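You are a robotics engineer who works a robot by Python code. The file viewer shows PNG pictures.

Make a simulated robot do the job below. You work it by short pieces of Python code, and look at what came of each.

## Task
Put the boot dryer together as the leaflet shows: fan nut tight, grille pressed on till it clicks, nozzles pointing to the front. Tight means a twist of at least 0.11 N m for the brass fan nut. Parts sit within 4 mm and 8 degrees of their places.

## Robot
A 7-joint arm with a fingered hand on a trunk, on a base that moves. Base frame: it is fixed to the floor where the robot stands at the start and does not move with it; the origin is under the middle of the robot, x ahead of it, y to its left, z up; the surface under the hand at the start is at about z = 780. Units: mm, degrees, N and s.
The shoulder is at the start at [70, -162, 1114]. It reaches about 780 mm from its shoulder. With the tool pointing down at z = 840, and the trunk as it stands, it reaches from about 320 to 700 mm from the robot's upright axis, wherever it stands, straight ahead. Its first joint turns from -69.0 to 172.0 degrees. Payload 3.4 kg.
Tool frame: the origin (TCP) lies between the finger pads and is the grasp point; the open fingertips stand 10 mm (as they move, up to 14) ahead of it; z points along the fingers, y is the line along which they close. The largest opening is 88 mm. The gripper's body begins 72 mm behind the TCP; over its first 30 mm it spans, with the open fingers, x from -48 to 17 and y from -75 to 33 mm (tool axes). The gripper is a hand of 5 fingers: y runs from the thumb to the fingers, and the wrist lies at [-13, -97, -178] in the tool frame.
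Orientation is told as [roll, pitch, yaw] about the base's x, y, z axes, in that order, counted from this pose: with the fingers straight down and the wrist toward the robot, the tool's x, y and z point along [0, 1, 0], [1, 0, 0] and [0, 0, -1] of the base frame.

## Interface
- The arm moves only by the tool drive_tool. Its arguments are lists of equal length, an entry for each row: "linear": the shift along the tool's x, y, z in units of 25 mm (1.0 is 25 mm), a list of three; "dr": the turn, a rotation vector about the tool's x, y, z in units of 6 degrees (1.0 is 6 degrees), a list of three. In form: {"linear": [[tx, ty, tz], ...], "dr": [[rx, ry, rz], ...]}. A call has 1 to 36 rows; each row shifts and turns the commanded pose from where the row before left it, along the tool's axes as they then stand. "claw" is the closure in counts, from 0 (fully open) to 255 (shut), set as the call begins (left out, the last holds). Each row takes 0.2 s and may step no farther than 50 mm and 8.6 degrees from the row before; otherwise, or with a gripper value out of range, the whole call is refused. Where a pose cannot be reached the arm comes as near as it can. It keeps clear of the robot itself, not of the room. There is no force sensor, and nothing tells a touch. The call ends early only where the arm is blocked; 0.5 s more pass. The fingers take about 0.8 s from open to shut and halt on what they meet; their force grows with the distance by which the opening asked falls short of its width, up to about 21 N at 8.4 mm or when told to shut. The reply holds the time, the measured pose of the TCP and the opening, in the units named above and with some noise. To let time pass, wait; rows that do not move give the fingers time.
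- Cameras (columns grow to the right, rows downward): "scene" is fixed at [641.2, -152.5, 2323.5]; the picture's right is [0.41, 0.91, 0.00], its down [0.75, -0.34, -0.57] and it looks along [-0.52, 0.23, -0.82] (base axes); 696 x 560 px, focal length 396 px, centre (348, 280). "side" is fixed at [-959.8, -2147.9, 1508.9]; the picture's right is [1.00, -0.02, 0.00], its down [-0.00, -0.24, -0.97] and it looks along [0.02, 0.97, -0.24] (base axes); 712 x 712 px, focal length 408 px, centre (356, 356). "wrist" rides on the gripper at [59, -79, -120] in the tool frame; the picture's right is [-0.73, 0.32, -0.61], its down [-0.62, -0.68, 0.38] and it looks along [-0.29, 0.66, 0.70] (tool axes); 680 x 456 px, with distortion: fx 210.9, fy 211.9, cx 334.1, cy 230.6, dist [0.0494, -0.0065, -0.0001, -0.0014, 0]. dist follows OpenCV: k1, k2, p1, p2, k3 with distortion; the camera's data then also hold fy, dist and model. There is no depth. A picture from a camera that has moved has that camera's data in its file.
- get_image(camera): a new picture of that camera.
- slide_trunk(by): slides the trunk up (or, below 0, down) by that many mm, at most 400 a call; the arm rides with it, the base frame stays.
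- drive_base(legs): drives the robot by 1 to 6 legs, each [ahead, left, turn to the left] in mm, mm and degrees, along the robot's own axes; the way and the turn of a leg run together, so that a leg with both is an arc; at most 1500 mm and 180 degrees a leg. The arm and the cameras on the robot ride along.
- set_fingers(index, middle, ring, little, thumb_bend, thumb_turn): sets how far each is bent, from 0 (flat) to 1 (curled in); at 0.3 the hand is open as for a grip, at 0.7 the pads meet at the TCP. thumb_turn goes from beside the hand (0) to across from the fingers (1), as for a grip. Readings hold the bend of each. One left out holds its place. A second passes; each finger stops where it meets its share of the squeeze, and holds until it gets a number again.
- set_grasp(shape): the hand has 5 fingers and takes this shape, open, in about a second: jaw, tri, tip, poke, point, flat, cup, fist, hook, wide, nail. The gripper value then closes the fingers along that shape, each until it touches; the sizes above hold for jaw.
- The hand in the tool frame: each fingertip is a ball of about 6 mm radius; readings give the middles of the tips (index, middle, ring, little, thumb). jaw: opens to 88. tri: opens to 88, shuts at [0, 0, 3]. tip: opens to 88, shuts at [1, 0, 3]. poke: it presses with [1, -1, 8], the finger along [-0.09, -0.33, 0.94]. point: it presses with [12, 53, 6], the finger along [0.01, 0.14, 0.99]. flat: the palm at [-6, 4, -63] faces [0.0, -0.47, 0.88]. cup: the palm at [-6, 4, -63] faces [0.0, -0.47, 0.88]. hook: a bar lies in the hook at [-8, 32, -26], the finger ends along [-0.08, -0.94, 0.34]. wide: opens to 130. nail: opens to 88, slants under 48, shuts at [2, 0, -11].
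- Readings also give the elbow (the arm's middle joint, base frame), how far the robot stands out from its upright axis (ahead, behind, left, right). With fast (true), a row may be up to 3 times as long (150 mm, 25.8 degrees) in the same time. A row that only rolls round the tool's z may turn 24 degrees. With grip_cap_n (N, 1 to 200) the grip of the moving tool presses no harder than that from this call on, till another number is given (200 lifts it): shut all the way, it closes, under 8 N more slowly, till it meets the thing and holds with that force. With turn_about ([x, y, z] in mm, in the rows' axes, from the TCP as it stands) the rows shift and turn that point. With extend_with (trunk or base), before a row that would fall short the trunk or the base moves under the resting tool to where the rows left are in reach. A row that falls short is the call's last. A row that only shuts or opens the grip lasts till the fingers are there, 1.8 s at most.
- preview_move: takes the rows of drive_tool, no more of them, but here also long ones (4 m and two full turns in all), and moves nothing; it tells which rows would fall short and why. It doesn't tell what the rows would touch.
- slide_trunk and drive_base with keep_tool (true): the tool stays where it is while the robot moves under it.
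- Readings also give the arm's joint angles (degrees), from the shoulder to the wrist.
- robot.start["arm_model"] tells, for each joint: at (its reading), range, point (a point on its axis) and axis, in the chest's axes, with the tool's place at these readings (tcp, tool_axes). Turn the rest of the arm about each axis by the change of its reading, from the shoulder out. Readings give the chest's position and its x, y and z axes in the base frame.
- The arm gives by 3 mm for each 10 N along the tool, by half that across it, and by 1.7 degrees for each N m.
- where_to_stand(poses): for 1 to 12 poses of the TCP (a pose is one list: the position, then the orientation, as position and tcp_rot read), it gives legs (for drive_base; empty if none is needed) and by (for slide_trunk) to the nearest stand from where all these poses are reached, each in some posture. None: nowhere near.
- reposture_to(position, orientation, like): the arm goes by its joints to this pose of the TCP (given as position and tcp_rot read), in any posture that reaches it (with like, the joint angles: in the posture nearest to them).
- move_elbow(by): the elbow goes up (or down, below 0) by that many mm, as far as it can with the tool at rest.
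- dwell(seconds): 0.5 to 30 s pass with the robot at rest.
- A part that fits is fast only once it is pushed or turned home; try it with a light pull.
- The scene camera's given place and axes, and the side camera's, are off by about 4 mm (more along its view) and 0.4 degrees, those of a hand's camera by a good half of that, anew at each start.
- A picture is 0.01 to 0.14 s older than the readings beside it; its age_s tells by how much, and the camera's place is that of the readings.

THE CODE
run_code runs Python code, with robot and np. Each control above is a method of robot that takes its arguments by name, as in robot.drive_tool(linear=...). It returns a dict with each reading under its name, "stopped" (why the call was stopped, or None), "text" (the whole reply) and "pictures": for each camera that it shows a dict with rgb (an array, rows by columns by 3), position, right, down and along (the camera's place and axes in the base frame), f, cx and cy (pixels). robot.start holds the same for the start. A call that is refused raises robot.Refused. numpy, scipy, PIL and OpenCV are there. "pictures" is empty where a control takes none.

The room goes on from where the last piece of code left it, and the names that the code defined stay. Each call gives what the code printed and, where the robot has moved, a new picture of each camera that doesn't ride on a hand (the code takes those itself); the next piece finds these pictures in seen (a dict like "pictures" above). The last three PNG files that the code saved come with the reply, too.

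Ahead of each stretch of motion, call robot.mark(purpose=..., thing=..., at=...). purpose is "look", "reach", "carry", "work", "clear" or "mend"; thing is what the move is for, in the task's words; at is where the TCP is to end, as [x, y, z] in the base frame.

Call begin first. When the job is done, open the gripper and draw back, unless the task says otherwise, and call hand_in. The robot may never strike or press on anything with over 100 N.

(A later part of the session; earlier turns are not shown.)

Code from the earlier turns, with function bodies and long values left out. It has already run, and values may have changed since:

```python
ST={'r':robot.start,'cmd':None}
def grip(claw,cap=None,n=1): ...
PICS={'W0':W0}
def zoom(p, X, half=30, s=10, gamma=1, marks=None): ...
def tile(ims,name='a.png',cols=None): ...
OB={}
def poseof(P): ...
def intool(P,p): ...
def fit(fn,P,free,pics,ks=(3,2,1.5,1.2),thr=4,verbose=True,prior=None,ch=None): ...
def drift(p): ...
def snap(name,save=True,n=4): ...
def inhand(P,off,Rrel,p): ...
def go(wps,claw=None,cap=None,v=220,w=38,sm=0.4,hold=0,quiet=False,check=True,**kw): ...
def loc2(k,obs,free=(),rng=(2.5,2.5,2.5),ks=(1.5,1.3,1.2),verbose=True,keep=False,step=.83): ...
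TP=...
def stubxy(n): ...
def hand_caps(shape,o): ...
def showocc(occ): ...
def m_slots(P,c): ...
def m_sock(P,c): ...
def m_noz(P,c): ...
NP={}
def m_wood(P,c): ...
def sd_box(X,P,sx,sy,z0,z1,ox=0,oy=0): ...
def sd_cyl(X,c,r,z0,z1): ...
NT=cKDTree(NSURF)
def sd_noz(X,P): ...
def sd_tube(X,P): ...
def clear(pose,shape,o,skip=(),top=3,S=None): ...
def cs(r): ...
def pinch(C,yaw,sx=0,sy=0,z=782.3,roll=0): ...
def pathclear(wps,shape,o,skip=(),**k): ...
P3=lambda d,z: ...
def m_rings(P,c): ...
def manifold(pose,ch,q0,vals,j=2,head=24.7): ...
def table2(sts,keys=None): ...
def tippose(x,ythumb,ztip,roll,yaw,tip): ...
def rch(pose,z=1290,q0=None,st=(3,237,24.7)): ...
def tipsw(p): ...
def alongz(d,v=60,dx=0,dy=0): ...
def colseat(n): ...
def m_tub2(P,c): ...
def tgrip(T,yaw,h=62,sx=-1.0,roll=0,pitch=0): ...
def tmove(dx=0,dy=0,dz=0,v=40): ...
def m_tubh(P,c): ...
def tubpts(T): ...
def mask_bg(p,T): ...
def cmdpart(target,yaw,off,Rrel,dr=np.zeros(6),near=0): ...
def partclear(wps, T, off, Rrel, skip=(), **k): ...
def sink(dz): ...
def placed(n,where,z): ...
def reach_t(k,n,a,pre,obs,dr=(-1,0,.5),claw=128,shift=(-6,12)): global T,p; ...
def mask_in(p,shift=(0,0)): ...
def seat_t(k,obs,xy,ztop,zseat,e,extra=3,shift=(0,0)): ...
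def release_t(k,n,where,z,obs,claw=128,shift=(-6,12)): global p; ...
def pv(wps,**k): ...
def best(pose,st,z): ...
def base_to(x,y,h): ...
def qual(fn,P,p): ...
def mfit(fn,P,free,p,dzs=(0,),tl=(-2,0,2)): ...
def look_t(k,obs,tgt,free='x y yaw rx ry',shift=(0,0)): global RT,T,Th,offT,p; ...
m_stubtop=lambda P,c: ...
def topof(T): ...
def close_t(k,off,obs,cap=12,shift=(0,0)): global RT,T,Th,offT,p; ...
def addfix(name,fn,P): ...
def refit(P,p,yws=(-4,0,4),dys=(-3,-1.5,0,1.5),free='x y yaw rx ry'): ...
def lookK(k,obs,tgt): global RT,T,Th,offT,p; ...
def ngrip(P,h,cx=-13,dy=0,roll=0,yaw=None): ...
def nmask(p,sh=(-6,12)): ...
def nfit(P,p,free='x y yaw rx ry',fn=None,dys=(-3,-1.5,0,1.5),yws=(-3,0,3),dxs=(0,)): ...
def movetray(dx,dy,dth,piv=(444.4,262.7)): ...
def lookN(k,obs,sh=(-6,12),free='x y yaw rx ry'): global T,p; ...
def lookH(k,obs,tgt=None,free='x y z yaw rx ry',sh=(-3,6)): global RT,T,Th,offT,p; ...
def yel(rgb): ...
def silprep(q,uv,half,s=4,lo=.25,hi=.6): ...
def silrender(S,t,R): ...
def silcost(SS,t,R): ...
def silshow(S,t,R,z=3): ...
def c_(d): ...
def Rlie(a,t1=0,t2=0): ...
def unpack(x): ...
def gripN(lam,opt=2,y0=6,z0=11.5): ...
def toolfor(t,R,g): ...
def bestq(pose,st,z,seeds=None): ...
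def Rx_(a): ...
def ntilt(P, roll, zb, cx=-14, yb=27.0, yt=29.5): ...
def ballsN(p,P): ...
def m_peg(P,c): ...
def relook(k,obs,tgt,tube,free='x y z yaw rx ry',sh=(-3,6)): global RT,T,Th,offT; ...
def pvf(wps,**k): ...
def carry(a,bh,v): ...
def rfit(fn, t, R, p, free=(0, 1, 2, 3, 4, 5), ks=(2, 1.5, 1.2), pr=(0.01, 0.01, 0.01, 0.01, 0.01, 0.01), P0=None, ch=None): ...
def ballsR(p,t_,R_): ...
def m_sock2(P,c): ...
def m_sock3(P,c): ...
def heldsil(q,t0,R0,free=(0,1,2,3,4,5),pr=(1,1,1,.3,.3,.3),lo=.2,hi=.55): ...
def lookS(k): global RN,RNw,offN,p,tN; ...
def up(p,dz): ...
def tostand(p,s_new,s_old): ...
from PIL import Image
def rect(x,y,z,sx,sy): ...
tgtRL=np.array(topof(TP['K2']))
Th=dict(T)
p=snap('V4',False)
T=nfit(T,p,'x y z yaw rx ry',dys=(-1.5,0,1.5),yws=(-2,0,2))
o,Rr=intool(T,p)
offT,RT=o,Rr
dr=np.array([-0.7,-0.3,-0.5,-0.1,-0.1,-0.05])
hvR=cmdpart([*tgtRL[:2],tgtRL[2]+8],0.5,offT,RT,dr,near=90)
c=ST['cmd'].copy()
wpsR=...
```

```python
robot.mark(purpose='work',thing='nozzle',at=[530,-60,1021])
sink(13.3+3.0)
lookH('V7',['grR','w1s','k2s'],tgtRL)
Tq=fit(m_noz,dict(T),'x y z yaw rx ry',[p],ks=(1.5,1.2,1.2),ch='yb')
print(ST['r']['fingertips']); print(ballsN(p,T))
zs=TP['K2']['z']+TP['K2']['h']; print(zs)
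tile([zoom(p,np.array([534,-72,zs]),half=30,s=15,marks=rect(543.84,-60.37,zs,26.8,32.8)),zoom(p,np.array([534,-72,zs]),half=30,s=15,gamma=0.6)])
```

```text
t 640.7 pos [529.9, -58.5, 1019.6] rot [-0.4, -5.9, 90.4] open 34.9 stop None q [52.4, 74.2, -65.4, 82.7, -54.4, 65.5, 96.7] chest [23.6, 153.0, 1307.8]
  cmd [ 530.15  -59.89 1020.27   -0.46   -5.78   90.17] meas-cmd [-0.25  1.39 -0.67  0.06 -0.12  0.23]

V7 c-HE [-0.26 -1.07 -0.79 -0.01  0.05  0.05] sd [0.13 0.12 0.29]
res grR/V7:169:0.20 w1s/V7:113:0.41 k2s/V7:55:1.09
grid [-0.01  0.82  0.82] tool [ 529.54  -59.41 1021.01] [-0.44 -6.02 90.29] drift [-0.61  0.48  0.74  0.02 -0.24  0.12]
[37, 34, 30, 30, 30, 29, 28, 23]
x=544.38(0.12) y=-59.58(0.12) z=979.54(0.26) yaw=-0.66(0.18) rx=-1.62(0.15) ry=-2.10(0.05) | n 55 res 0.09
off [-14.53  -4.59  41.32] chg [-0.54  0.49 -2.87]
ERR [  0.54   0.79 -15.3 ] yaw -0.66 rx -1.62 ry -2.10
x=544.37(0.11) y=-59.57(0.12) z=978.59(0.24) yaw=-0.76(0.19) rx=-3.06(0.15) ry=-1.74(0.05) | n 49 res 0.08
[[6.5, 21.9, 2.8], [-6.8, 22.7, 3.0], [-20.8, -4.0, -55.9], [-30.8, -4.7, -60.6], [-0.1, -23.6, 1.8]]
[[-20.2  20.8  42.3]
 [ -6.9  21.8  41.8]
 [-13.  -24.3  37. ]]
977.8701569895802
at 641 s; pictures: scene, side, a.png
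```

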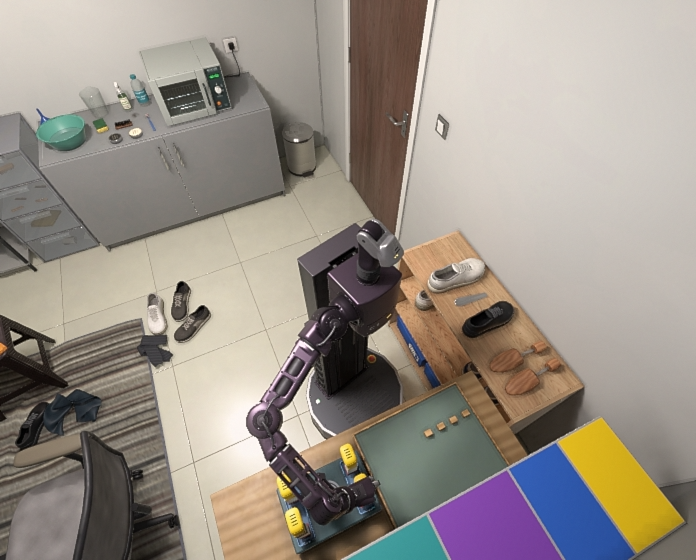

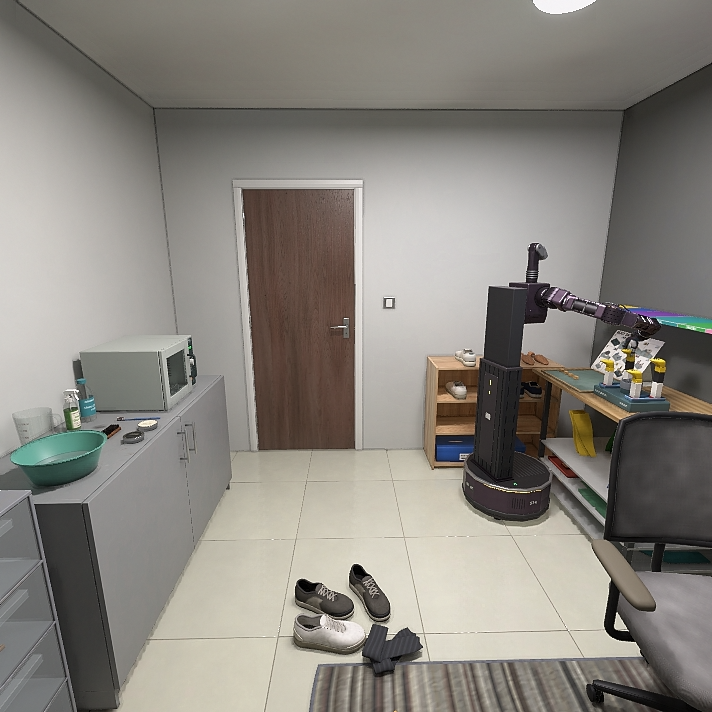

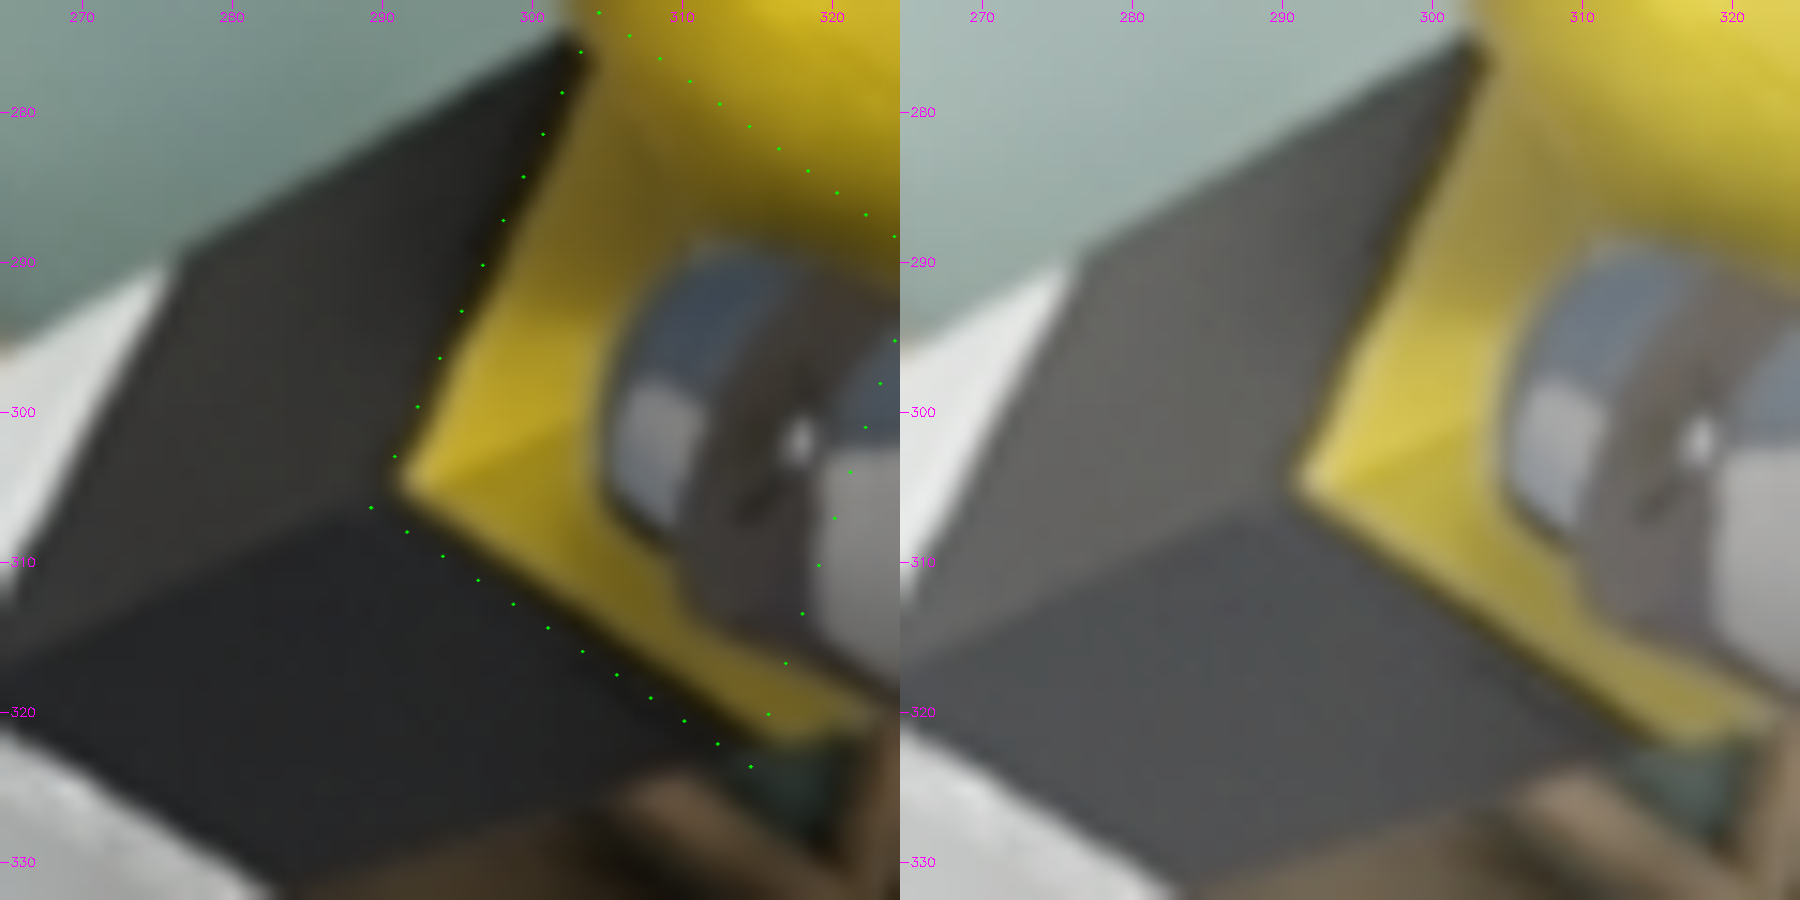

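```python
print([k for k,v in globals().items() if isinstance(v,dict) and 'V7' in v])
q=snap('V8',False,n=8); loc2('V8',['grR','w1s'])
print(q.keys())
Q3=dict(NP['N3'],rx=0,ry=0)
for ch in [None,'yb']:
    fit(m_noz,dict(Q3),'x y z yaw rx ry',[q],ks=(2,1.5,1.2),ch=ch)
tile([zoom(q,np.array([448,-72,923.8]),half=30,s=15,marks=rect(440,-59.6,923.8,26.8,32.8)),zoom(q,np.array([448,-72,923.8]),half=30,s=15)])
```

```text
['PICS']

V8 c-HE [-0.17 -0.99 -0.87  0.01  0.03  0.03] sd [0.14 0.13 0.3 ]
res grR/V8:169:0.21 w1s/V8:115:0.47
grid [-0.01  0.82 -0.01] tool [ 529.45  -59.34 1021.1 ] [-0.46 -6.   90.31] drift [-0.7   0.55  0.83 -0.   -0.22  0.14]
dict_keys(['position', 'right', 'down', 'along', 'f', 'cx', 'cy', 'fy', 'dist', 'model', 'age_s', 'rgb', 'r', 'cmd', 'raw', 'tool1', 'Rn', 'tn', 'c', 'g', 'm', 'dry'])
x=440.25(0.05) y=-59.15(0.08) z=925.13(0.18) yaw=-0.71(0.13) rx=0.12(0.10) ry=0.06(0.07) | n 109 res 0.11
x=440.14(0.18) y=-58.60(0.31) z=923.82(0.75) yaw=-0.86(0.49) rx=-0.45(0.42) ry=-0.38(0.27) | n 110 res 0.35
at 641 s; pictures: a.png
```

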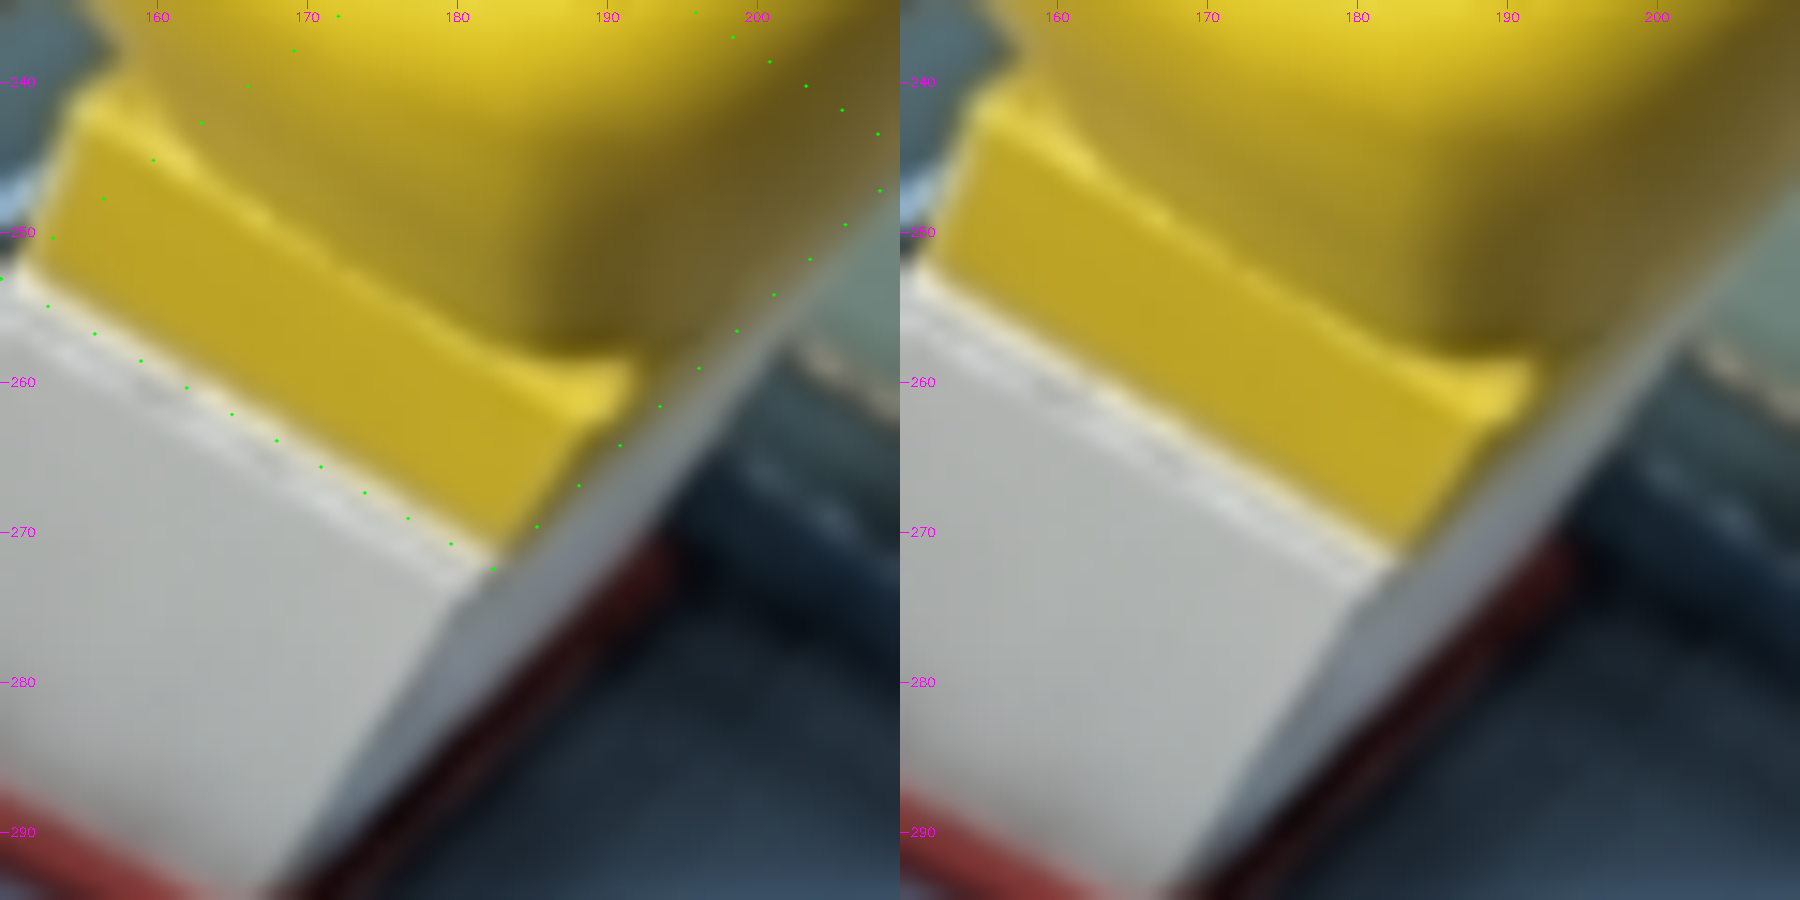

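```python
robot.mark(purpose='clear',thing='nozzle',at=[530,-60,1080])
grip(85,n=2)
p=snap('V9',False,n=8); 
P4=dict(NP['N4'],x=543.84,y=-60.37,z=978.9,yaw=0.,rx=0,ry=0)
nmask(p,(-3,6)); loc2('V9',['grR','w1s'])
Tq=nfit(dict(P4),p,'x y z yaw rx ry',dys=(-1.5,0,1.5),yws=(-2,0,2))
fit(m_noz,dict(Tq),'x y z yaw rx ry',[p],ks=(1.5,1.2,1.2),ch='yb')
print(ballsN(p,Tq))
tile([zoom(p,np.array([534,-72,zs]),half=45,s=10,marks=rect(543.84,-60.37,zs,26.8,32.8)),zoom(p,np.array([534,-72,zs]),half=45,s=10,gamma=0.6)])
```

```text
t 642.2 pos [531.4, -58.9, 1018.3] rot [-0.3, -5.9, 90.4] open 56.0 stop None q [52.2, 74.1, -65.5, 82.6, -54.4, 65.3, 96.5] chest [22.3, 152.5, 1307.6]
  cmd [ 530.15  -59.89 1020.27   -0.46   -5.78   90.17] meas-cmd [ 1.25  0.99 -1.97  0.16 -0.12  0.23]
  tips [[7.1, 35.8, 3.2], [-7.7, 34.8, 3.0], [-20.8, -6.5, -48.0], [-30.5, -7.4, -53.0], [-0.3, -35.5, 2.1]] bend [0.43, 0.44, 0.96, 0.97, 0.46, 0.99]

V9 c-HE [ 1.05 -1.13 -0.75  0.03  0.05 -0.  ] sd [0.14 0.12 0.3 ]
res grR/V9:168:0.20 w1s/V9:117:0.63
grid [ 0.82  1.65 -1.67] tool [ 529.6   -59.53 1018.96] [-0.32 -6.04 90.27] drift [-0.55  0.36 -1.31  0.14 -0.25  0.1 ]
[24, 24, 23, 22, 19, 18, 18, 18]
x=544.58(0.18) y=-59.89(0.20) z=979.77(0.40) yaw=-0.84(0.28) rx=-2.05(0.20) ry=-1.87(0.07) | n 33 res 0.10
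x=544.25(0.11) y=-59.62(0.11) z=979.37(0.24) yaw=0.50(0.17) rx=-3.01(0.12) ry=-1.57(0.04) | n 34 res 0.05
[[-21.4  34.5  41.7]
 [ -6.6  33.8  41.4]
 [-12.9 -36.1  32.6]]
at 642 s; pictures: scene, side, a.png
```

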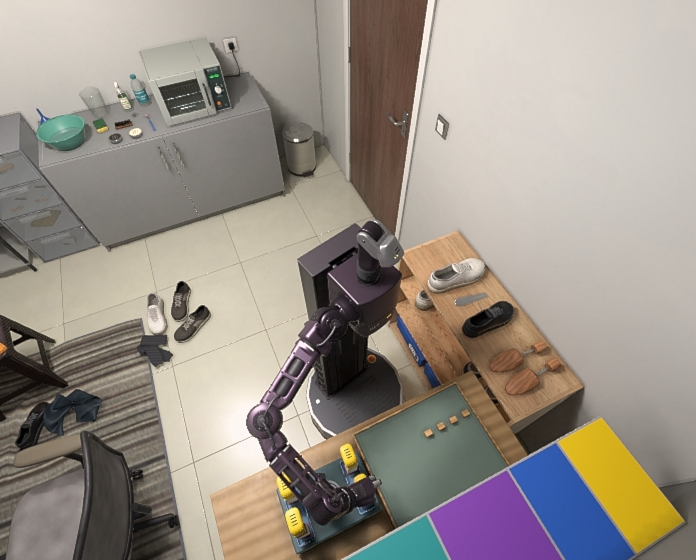

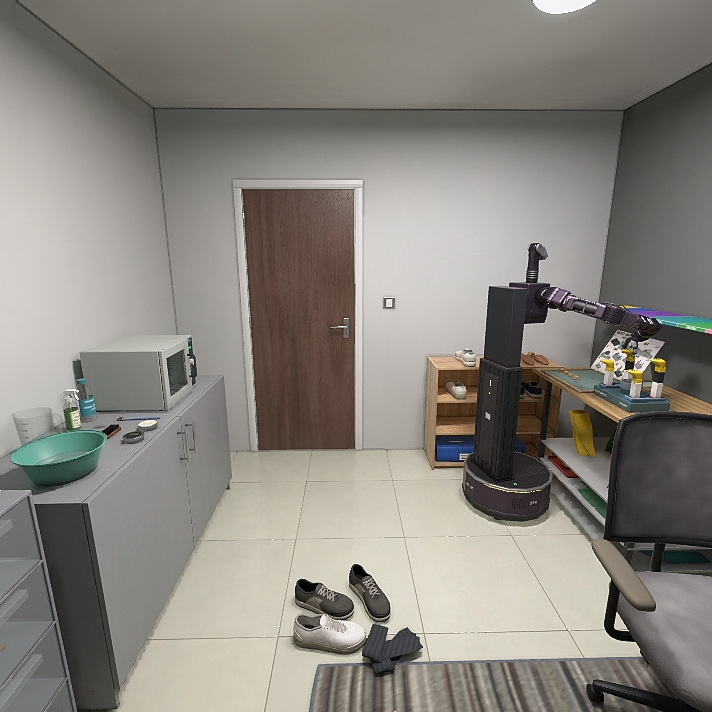

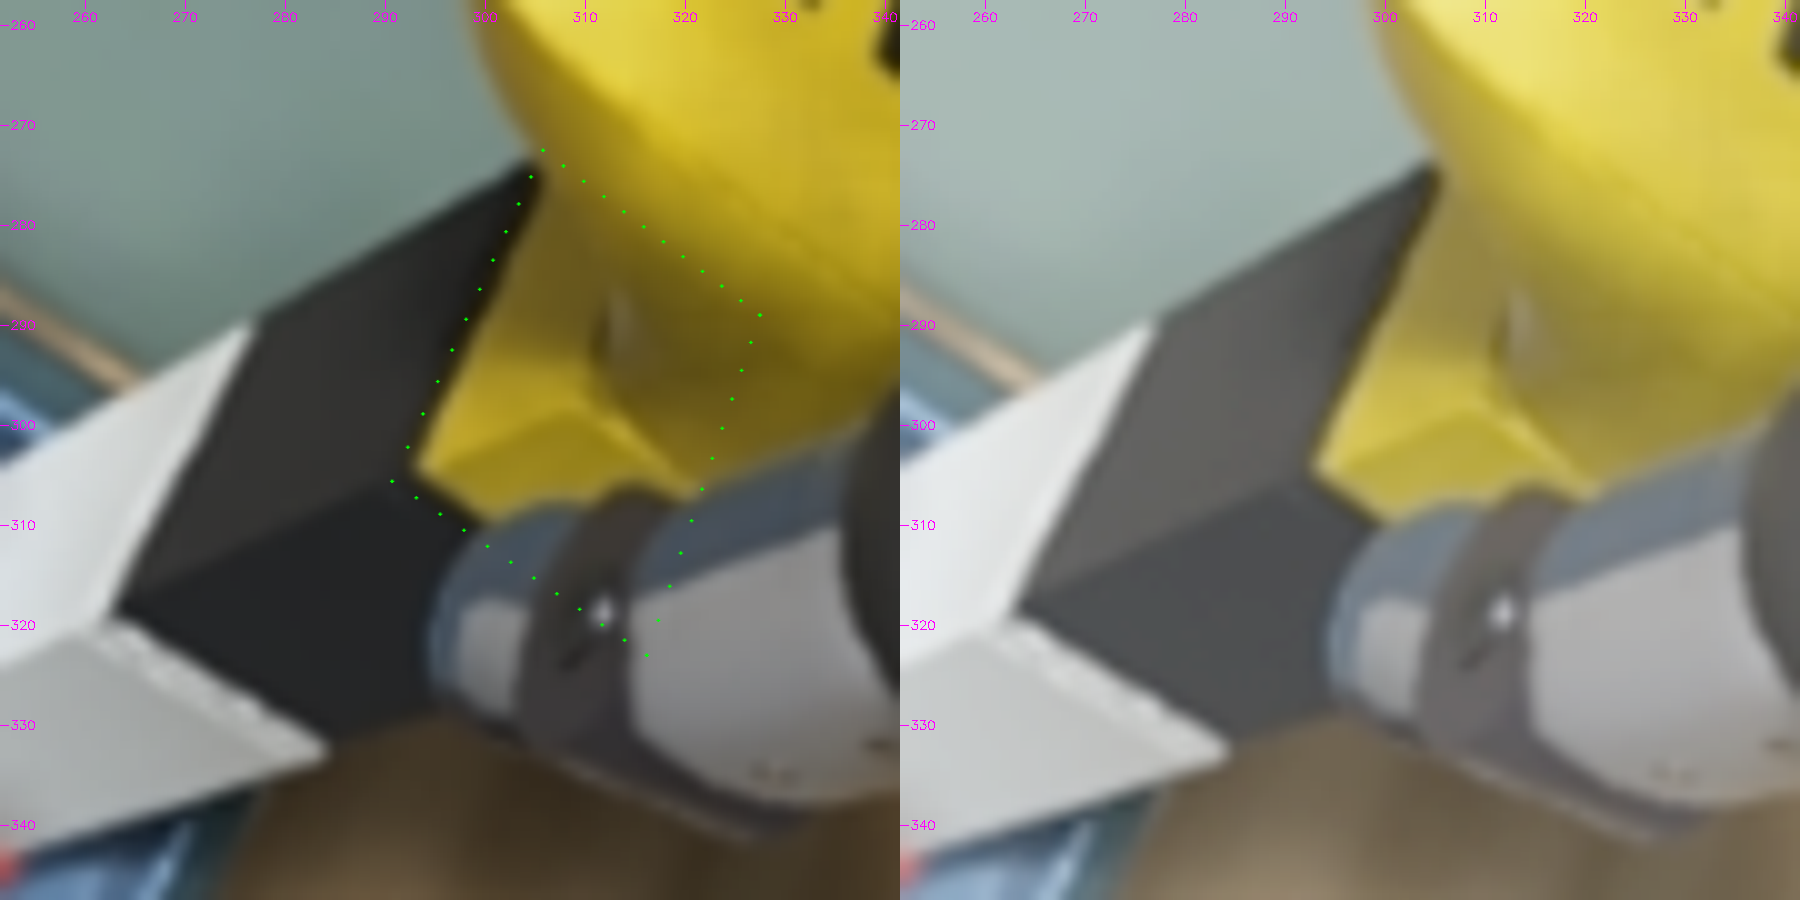

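```python
NP['N4']=dict(Tq)
print(clear(ST['cmd'],'tri',56))
sink(-42)
p=snap('V10',False,n=8); nmask(p,(-3,6)); loc2('V10',['grR','w1s'])
Tq=nfit(dict(Tq),p,'x y z yaw rx ry',dys=(-1.5,0,1.5),yws=(-2,0,2))
fit(m_noz,dict(Tq),'x y z yaw rx ry',[p],ks=(1.5,1.2,1.2),ch='yb')
fit(m_noz,dict(Q3),'x y z yaw rx ry',[p],ks=(2,1.5,1.2))
Image.fromarray(p['rgb'][190:400,130:390].astype(np.uint8)).resize((1560,1260),Image.LANCZOS).save('a.png')
```

```text
[(np.float64(6.0770767498792875), 'N4', array([ 6. , 34. ,  3.3])), (np.float64(21.93206055174236), 'K2', array([  0. , -34. ,   2.5])), (np.float64(69.96831018567401), 'W4', array([  0. , -34. ,   2.5]))]
t 643.4 pos [530.5, -60.5, 1060.4] rot [-0.3, -5.9, 90.4] open 56.0 stop None q [51.3, 74.0, -64.2, 82.6, -54.7, 65.7, 96.7] chest [24.5, 151.3, 1349.6]
  cmd [ 530.15  -59.89 1062.27   -0.46   -5.78   90.17] meas-cmd [ 0.35 -0.61 -1.87  0.16 -0.12  0.23]

V10 c-HE [ 0.2   0.31  0.12 -0.01  0.03  0.01] sd [0.18 0.16 0.32]
res grR/V10:188:0.19 w1s/V10:117:0.57
grid [-0.01 -0.01 -0.84] tool [ 529.39  -60.24 1060.71] [-0.31 -6.01 90.31] drift [-0.76 -0.35 -1.56  0.15 -0.23  0.14]
[51, 50, 50, 50, 50, 50, 50, 50]
x=544.62(0.11) y=-59.55(0.10) z=979.40(0.26) yaw=-0.55(0.15) rx=-1.93(0.12) ry=-1.94(0.05) | n 65 res 0.07
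x=544.44(0.17) y=-59.41(0.16) z=978.88(0.40) yaw=-0.29(0.25) rx=-2.29(0.19) ry=-1.90(0.08) | n 61 res 0.10
x=440.10(0.11) y=-59.01(0.18) z=925.06(0.49) yaw=-0.52(0.25) rx=0.00(0.20) ry=0.09(0.14) | n 110 res 0.19
at 643 s; pictures: scene, side, a.png
```

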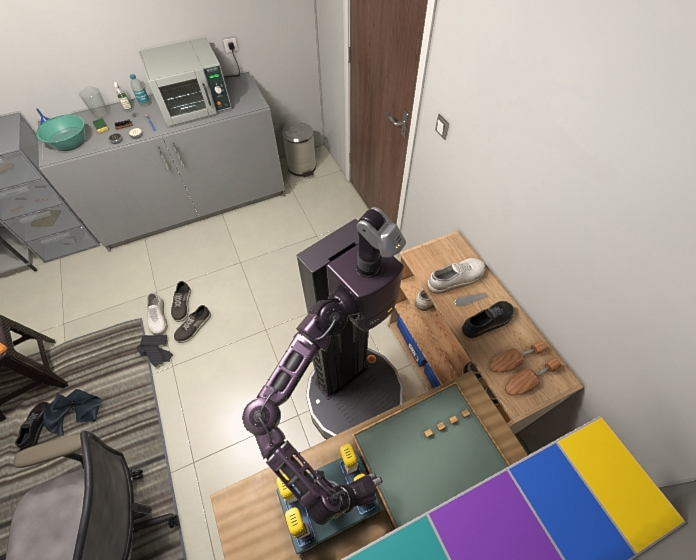

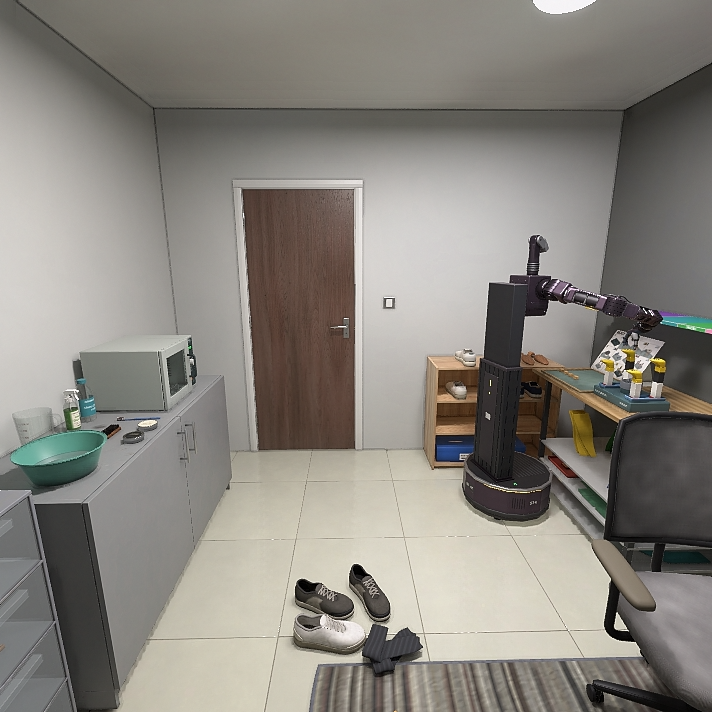

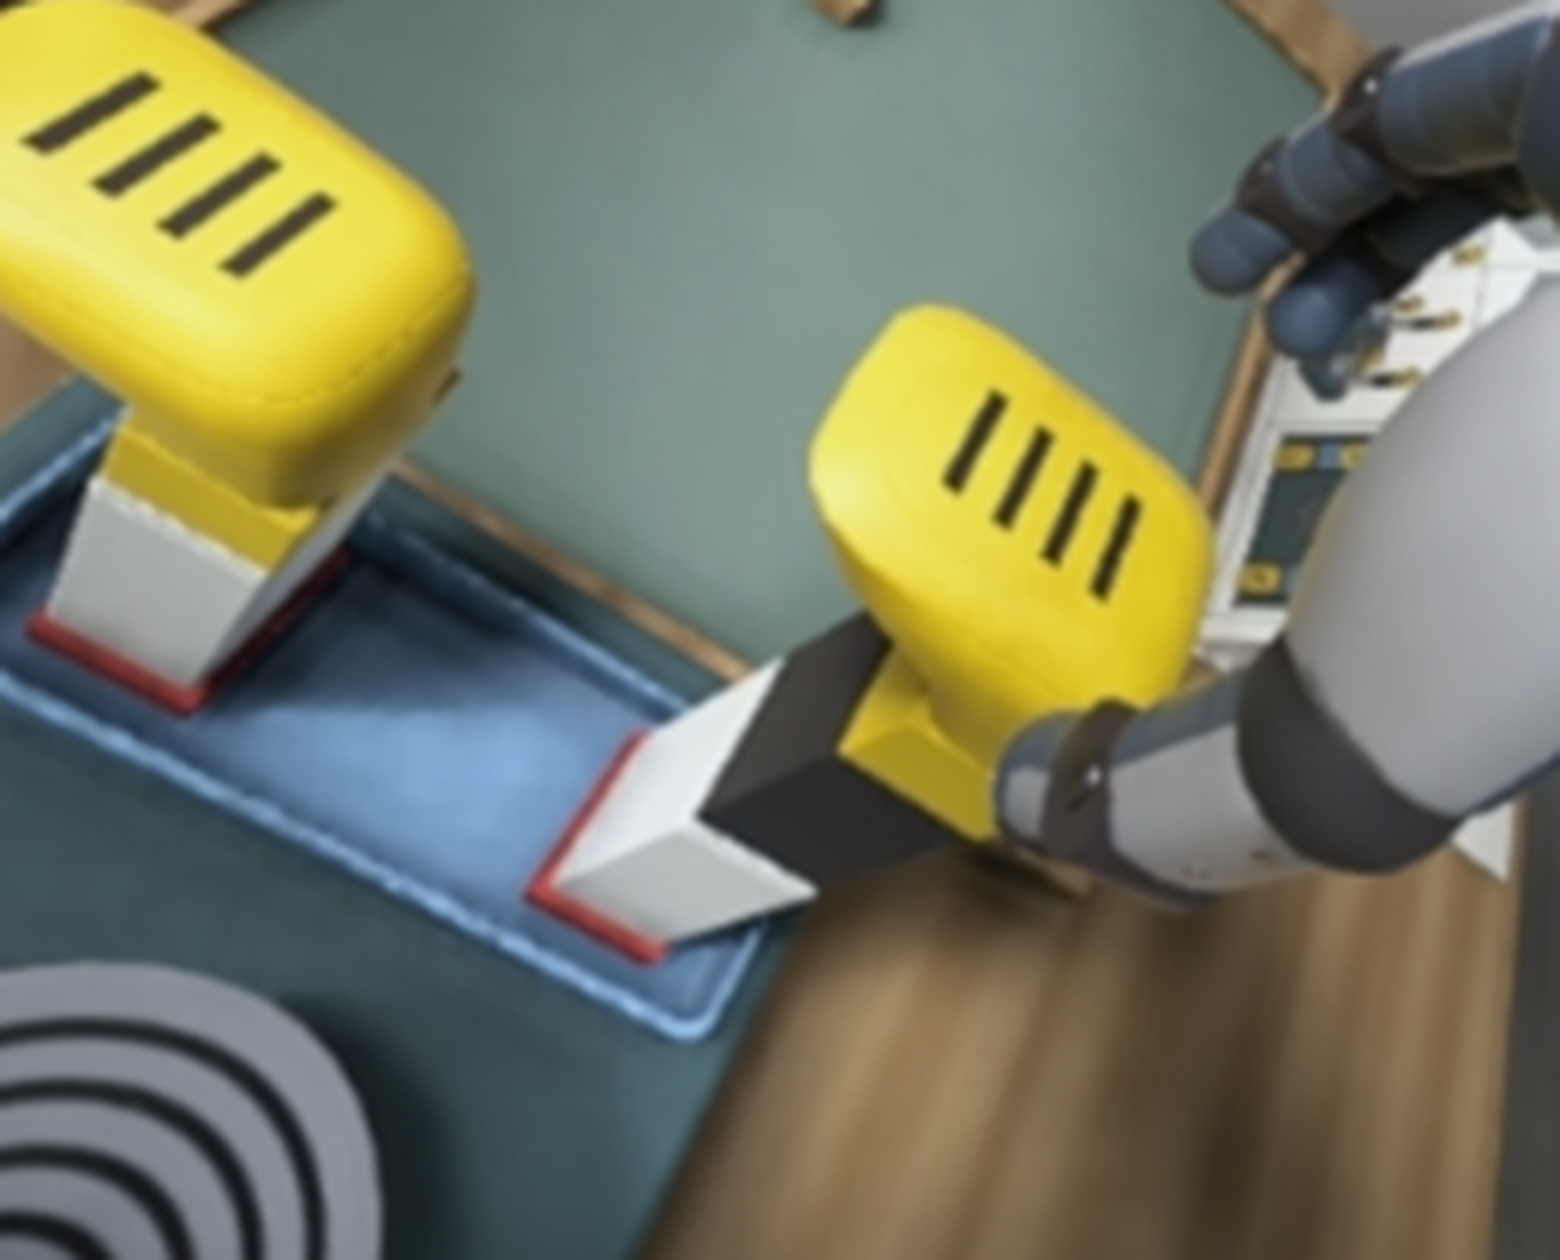

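```python
print(stubxy if not callable(stubxy) else [stubxy(k) for k in ['FL','RL','FR','RR']])
print({k:v for k,v in TP.items() if k in ('W4','K2')})
print(OB['k2s'])
H=NT.data
for x in (-20,-15,-10,-5,0,5,10,15):
    print(x,[round(float(H[(abs(H[:,0]-x)<1.5)&(abs(H[:,1]-y)<1.5),2].max()),1) if ((abs(H[:,0]-x)<1.5)&(abs(H[:,1]-y)<1.5)).any() else None for y in (-15,-10,-5,0,5,10,15)])
print(H.min(0),H.max(0))
```

```text
[array([440.24, -60.25]), array([544.06, -60.25]), array([ 440.24, -269.75]), array([ 544.06, -269.75])]
{'W4': {'z': 849.7643256072348, 'sx': 27.1, 'sy': 33.0, 'h': 73.5, 'tx': 19.8, 'ty': 25.7, 'H': 91.09928273547929, 'ix': 14.1, 'iy': 20.3, 'x': 543.1988168875084, 'y': -59.35425560792859, 'yaw': -0.016746363979517565, 'rx': 0.3737236884210918, 'ry': 0.1851000637805777}, 'K2': {'z': 923.8411844315091, 'sx': 26.7, 'sy': 32.6, 'h': 54.02897255807115, 'tx': 19.5, 'ty': 25.4, 'H': 70.9979048523185, 'ix': 14.3, 'iy': 20.4, 'x': 543.8424770780616, 'y': -60.369539443450684, 'yaw': 0.5942436596993457, 'rx': 0, 'ry': 0}}
{'fn': <function m_tubh at 0x7fc1425a45e0>, 'm': {'z': 923.8411844315091, 'sx': 26.7, 'sy': 32.6, 'h': 54.02897255807115, 'tx': 19.5, 'ty': 25.4, 'H': 70.9979048523185, 'ix': 14.3, 'iy': 20.4, 'x': 543.8424770780616, 'y': -60.369539443450684, 'yaw': 0.5942436596993457, 'rx': 0.0, 'ry': 0.0}, 'pics': [], 'ch': None}
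-20 [58.0, 59.0, 59.0, 59.0, 59.0, 59.0, 58.0]
-15 [58.0, 59.0, 59.0, 59.0, 59.0, 59.0, 58.0]
-10 [58.0, 59.0, 59.0, 59.0, 59.0, 59.0, 58.0]
-5 [57.0, 58.0, 59.0, 59.0, 59.0, 58.0, 56.0]
0 [55.0, 57.0, 58.0, 58.0, 58.0, 57.0, 56.0]
5 [53.0, 54.0, 55.0, 55.0, 55.0, 55.0, 51.0]
10 [41.0, 49.0, 49.0, 51.0, 50.0, 48.0, 42.0]
15 [None, None, None, None, None, None, None]
[-52. -21.   1.] [14. 21. 59.]
at 643 s; pictures: none, as the robot has not moved
```

```python
for k in ['V5','V8','V10']:
    q=PICS[k]
    print(k)
    for nm,P,fn in [('K2',OB['k2s']['m'],m_tubh),('W4',OB['w4s']['m'],OB['w4s']['fn'])]:
        try:
            print(nm,end=' '); fit(fn,dict(P),'x y yaw rx ry',[q],ks=(2,1.5,1.2))
        except Exception as e: print('fail',e)
tile([zoom(p,np.array([536,-70,950]),half=45,s=10,gamma=0.5,marks=np.vstack([rect(543.84,-60.37,zs,26.7,32.6),rect(543.84,-60.37,923.84,26.7,32.6)])),zoom(p,np.array([536,-70,950]),half=45,s=10,gamma=0.5)])
```

```text
V5
K2 x=544.16(0.08) y=-59.54(0.08) yaw=-0.51(0.18) rx=1.49(0.10) ry=-0.92(0.11) | n 107 res 0.16
W4 x=544.06(0.12) y=-60.38(0.12) yaw=1.25(0.25) rx=0.29(0.31) ry=-0.41(0.25) | n 105 res 0.20
V8
K2 x=544.63(0.07) y=-58.67(0.06) yaw=-0.14(0.15) rx=1.06(0.14) ry=-0.78(0.15) | n 99 res 0.14
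W4 x=544.23(0.11) y=-60.13(0.10) yaw=0.91(0.21) rx=0.02(0.24) ry=-0.11(0.21) | n 108 res 0.19
V10
K2 x=544.82(0.07) y=-58.67(0.07) yaw=0.17(0.18) rx=1.79(0.10) ry=-1.39(0.12) | n 102 res 0.14
W4 x=544.38(0.11) y=-60.07(0.10) yaw=1.35(0.21) rx=0.21(0.18) ry=-0.33(0.17) | n 111 res 0.17
at 643 s; pictures: a.png
```

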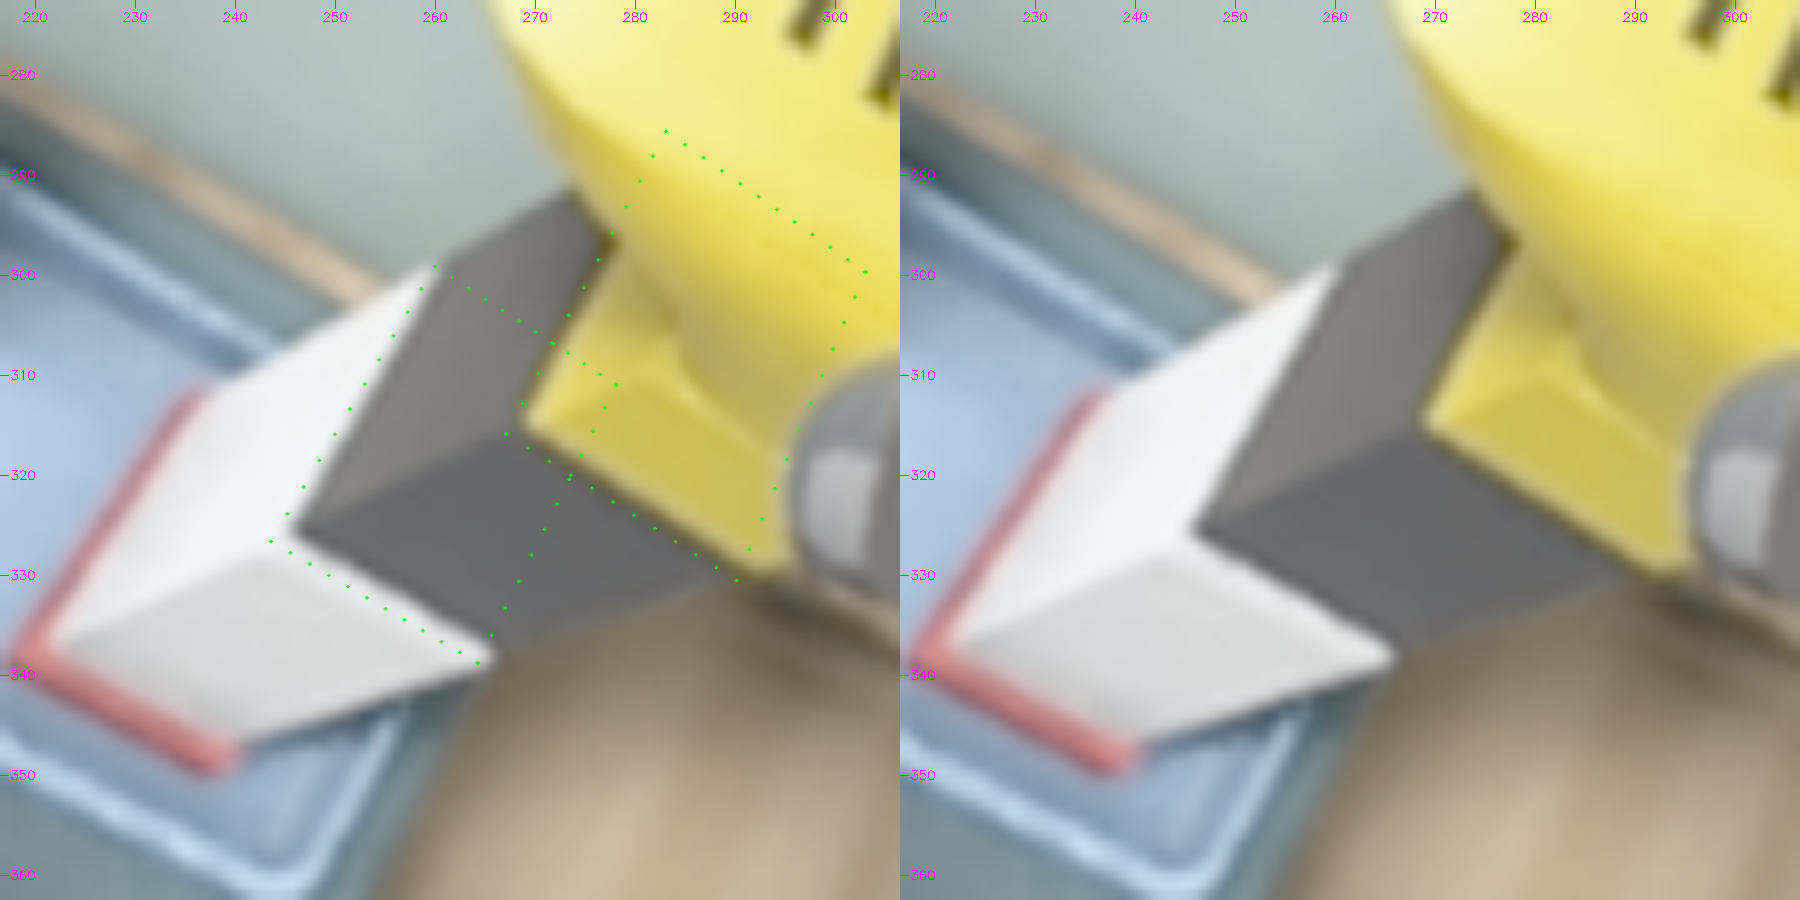

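```python
q=PICS['Q14']; loc2('Q14',['grR','w3s','k1s'])
for n in ['N1','N2']:
    P=dict(NP[n]); P.setdefault('rx',0); P.setdefault('ry',0)
    for ch in [None,'yb']:
        try:
            print(n,ch,end=' '); fit(m_sock,dict(P),'x y z yaw rx ry',[q],ks=(2.5,1.5,1.2),ch=ch)
        except Exception as e: print('fail',e)
def hullpts(P):
    t,R=poseof(P); return (R@NT.data[::23].T).T+t
P1=dict(NP['N1'],z=979.)
tile([zoom(q,np.array([530,-270,1000]),half=60,s=8,gamma=0.7,marks=hullpts(P1)),zoom(q,np.array([530,-270,1000]),half=60,s=8,gamma=0.7)])
```

```text
Q14 c-HE [0.88 0.05 0.04 0.2  0.05 0.08] sd [0.09 0.13 0.16]
res grR/Q14:152:0.22 w3s/Q14:85:0.77 k1s/Q14:82:0.57
grid [-0.01 -0.84  0.82] tool [ 547.9  -188.57 1013.86] [-69.37   0.46   0.81] drift [ 0.06  0.75  0.35  0.22 -0.22 -0.11]
N1 None x=545.02(0.46) y=-274.36(1.21) z=978.67(0.14) yaw=-0.54(0.53) rx=-0.79(0.18) ry=-0.08(0.21) | n 38 res 0.06
N1 yb x=547.74(0.43) y=-282.66(1.15) z=977.69(0.13) yaw=-2.10(0.52) rx=-1.59(0.19) ry=0.01(0.19) | n 38 res 0.06
N2 None x=440.07(0.09) y=-267.25(1.00) z=924.84(0.47) yaw=0.27(0.28) rx=-2.17(1.63) ry=0.10(0.34) | n 36 res 0.15
N2 yb x=439.47(0.08) y=-270.74(0.62) z=924.17(0.53) yaw=0.74(0.27) rx=-1.71(1.72) ry=0.43(0.28) | n 32 res 0.12
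at 643 s; pictures: a.png
```

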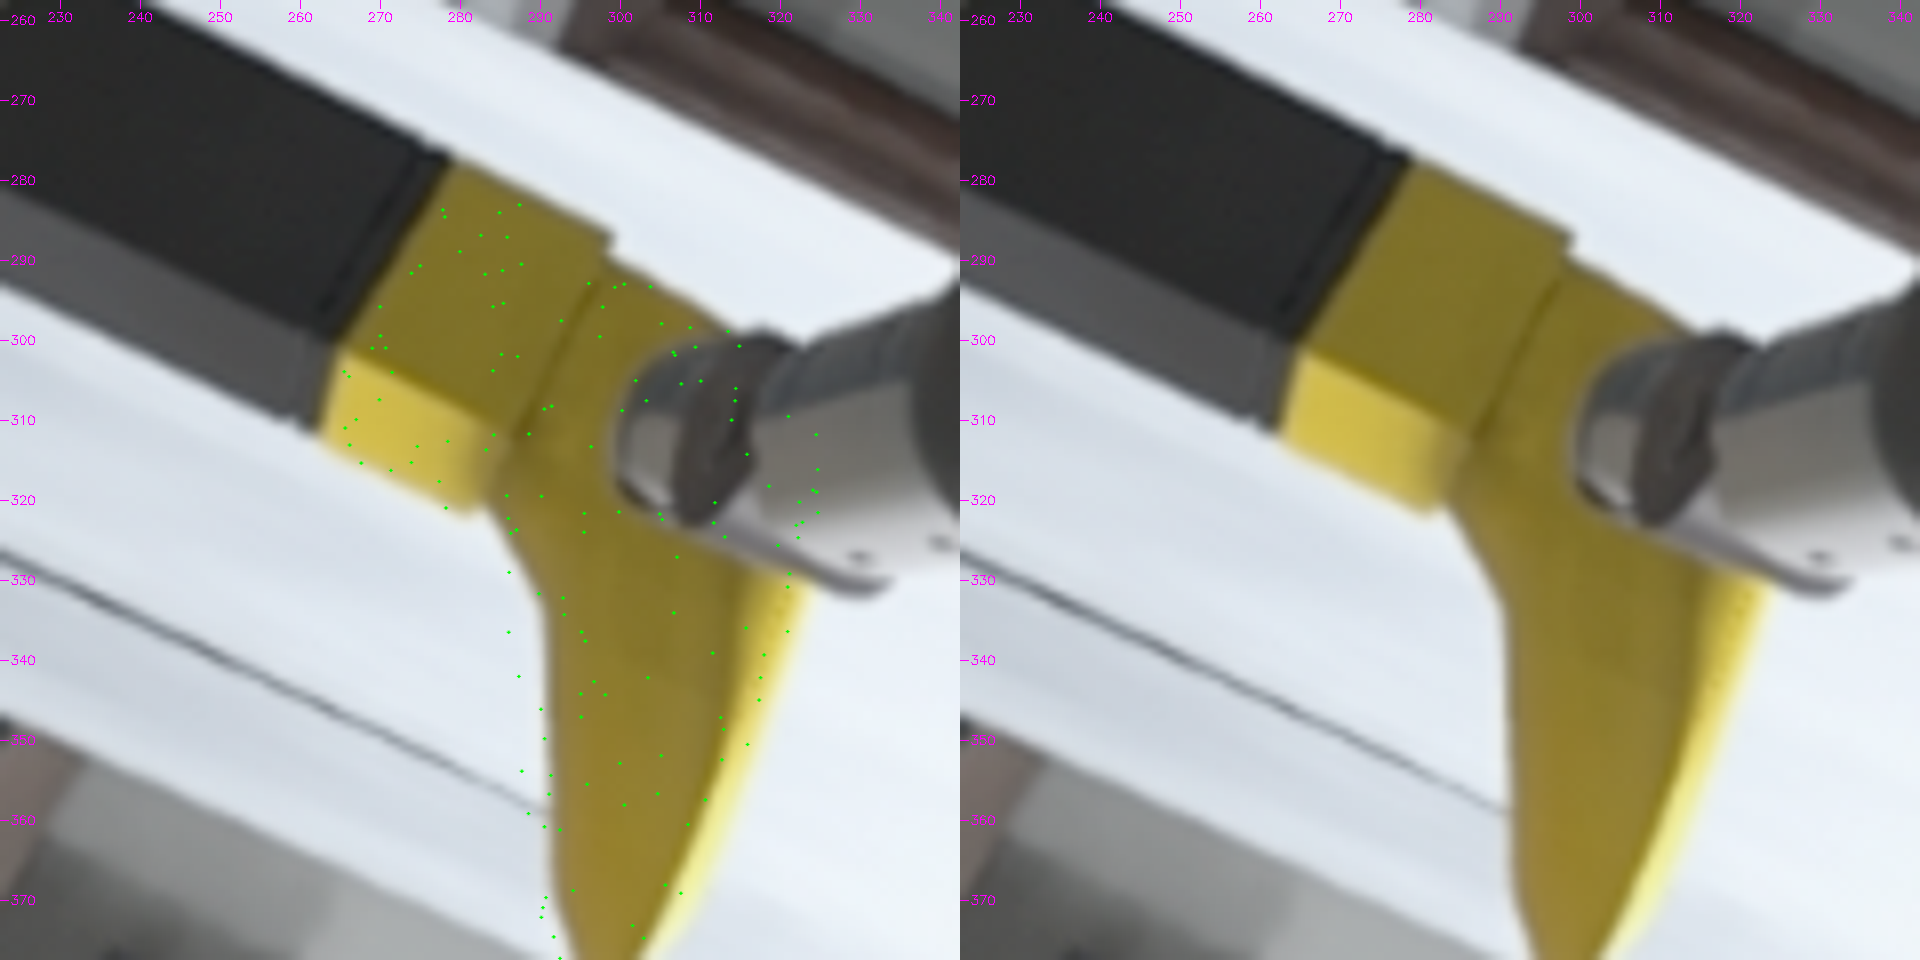

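```python
dr=drift(p); print(dr)
c=ST['cmd'].copy()
a=np.r_[np.array([542.6,-66.5,1051.])-dr[:3],c[3:]]
b=np.r_[np.array([544.0,-68.0,1042.3])-dr[:3],c[3:]]
robot.mark(purpose='work',thing='nozzle',at=[544,-68,1046])
go([a],claw=255,v=20,hold=2)
print(ST['r']['fingertips'])
go([b],v=14,hold=1)
print(ST['r']['fingertips'])
p=snap('V11',False,n=8); nmask(p,(-3,6)); loc2('V11',['grR','w1s'])
T11=nfit(dict(Tq),p,'x y z yaw rx ry',dys=(-1.5,0,1.5),yws=(-2,0,2))
print(ballsN(p,T11))
Image.fromarray(p['rgb'][190:400,130:390].astype(np.uint8)).resize((1560,1260),Image.LANCZOS).save('a.png')
```

```text
[-0.76 -0.35 -1.56  0.15 -0.23  0.14]
t 648.4 pos [543.2, -65.6, 1050.7] rot [-0.3, -5.9, 90.4] open 0.0 stop None q [51.7, 71.3, -64.1, 76.7, -54.8, 67.9, 93.9] chest [24.5, 151.4, 1349.6]
  cmd [ 543.36  -66.15 1052.56   -0.46   -5.78   90.17] meas-cmd [-0.16  0.55 -1.86  0.16 -0.12  0.23]
[[6.8, 0.8, 2.3], [-7.3, 1.3, 3.3], [-21.3, -3.2, -54.6], [-29.7, -4.8, -58.7], [-0.3, -2.9, 1.8]]
t 649.9 pos [544.1, -66.7, 1047.5] rot [-0.6, -6.3, 90.5] open 0.0 stop None q [51.4, 70.5, -64.0, 75.0, -54.4, 68.1, 92.7] chest [21.0, 153.4, 1348.7]
  cmd [ 544.76  -67.65 1043.86   -0.46   -5.78   90.17] meas-cmd [-0.66  0.95  3.64 -0.14 -0.52  0.33]
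[[6.8, 0.8, 2.3], [-7.3, 1.3, 3.3], [-21.3, -3.2, -54.6], [-31.5, -4.9, -59.4], [-0.3, -2.9, 1.8]]

V11 c-HE [ 0.69 -0.83 -0.21  0.01  0.04  0.02] sd [0.16 0.15 0.25]
res grR/V11:220:0.22 w1s/V11:115:0.43
grid [ 0.82  0.82 -0.01] tool [ 542.8   -67.74 1048.52] [-0.54 -6.29 90.31] drift [-1.96 -0.09  4.66 -0.08 -0.51  0.14]
[50, 50, 50, 50, 50, 50, 49, 41]
x=544.79(0.15) y=-60.35(0.18) z=980.26(0.40) yaw=-0.56(0.25) rx=-1.47(0.20) ry=-2.15(0.08) | n 67 res 0.12
[[ -6.2  -8.1  66.1]
 [  7.9  -7.3  64.8]
 [  0.9 -11.8  65.9]]
at 650 s; pictures: scene, side, a.png
```

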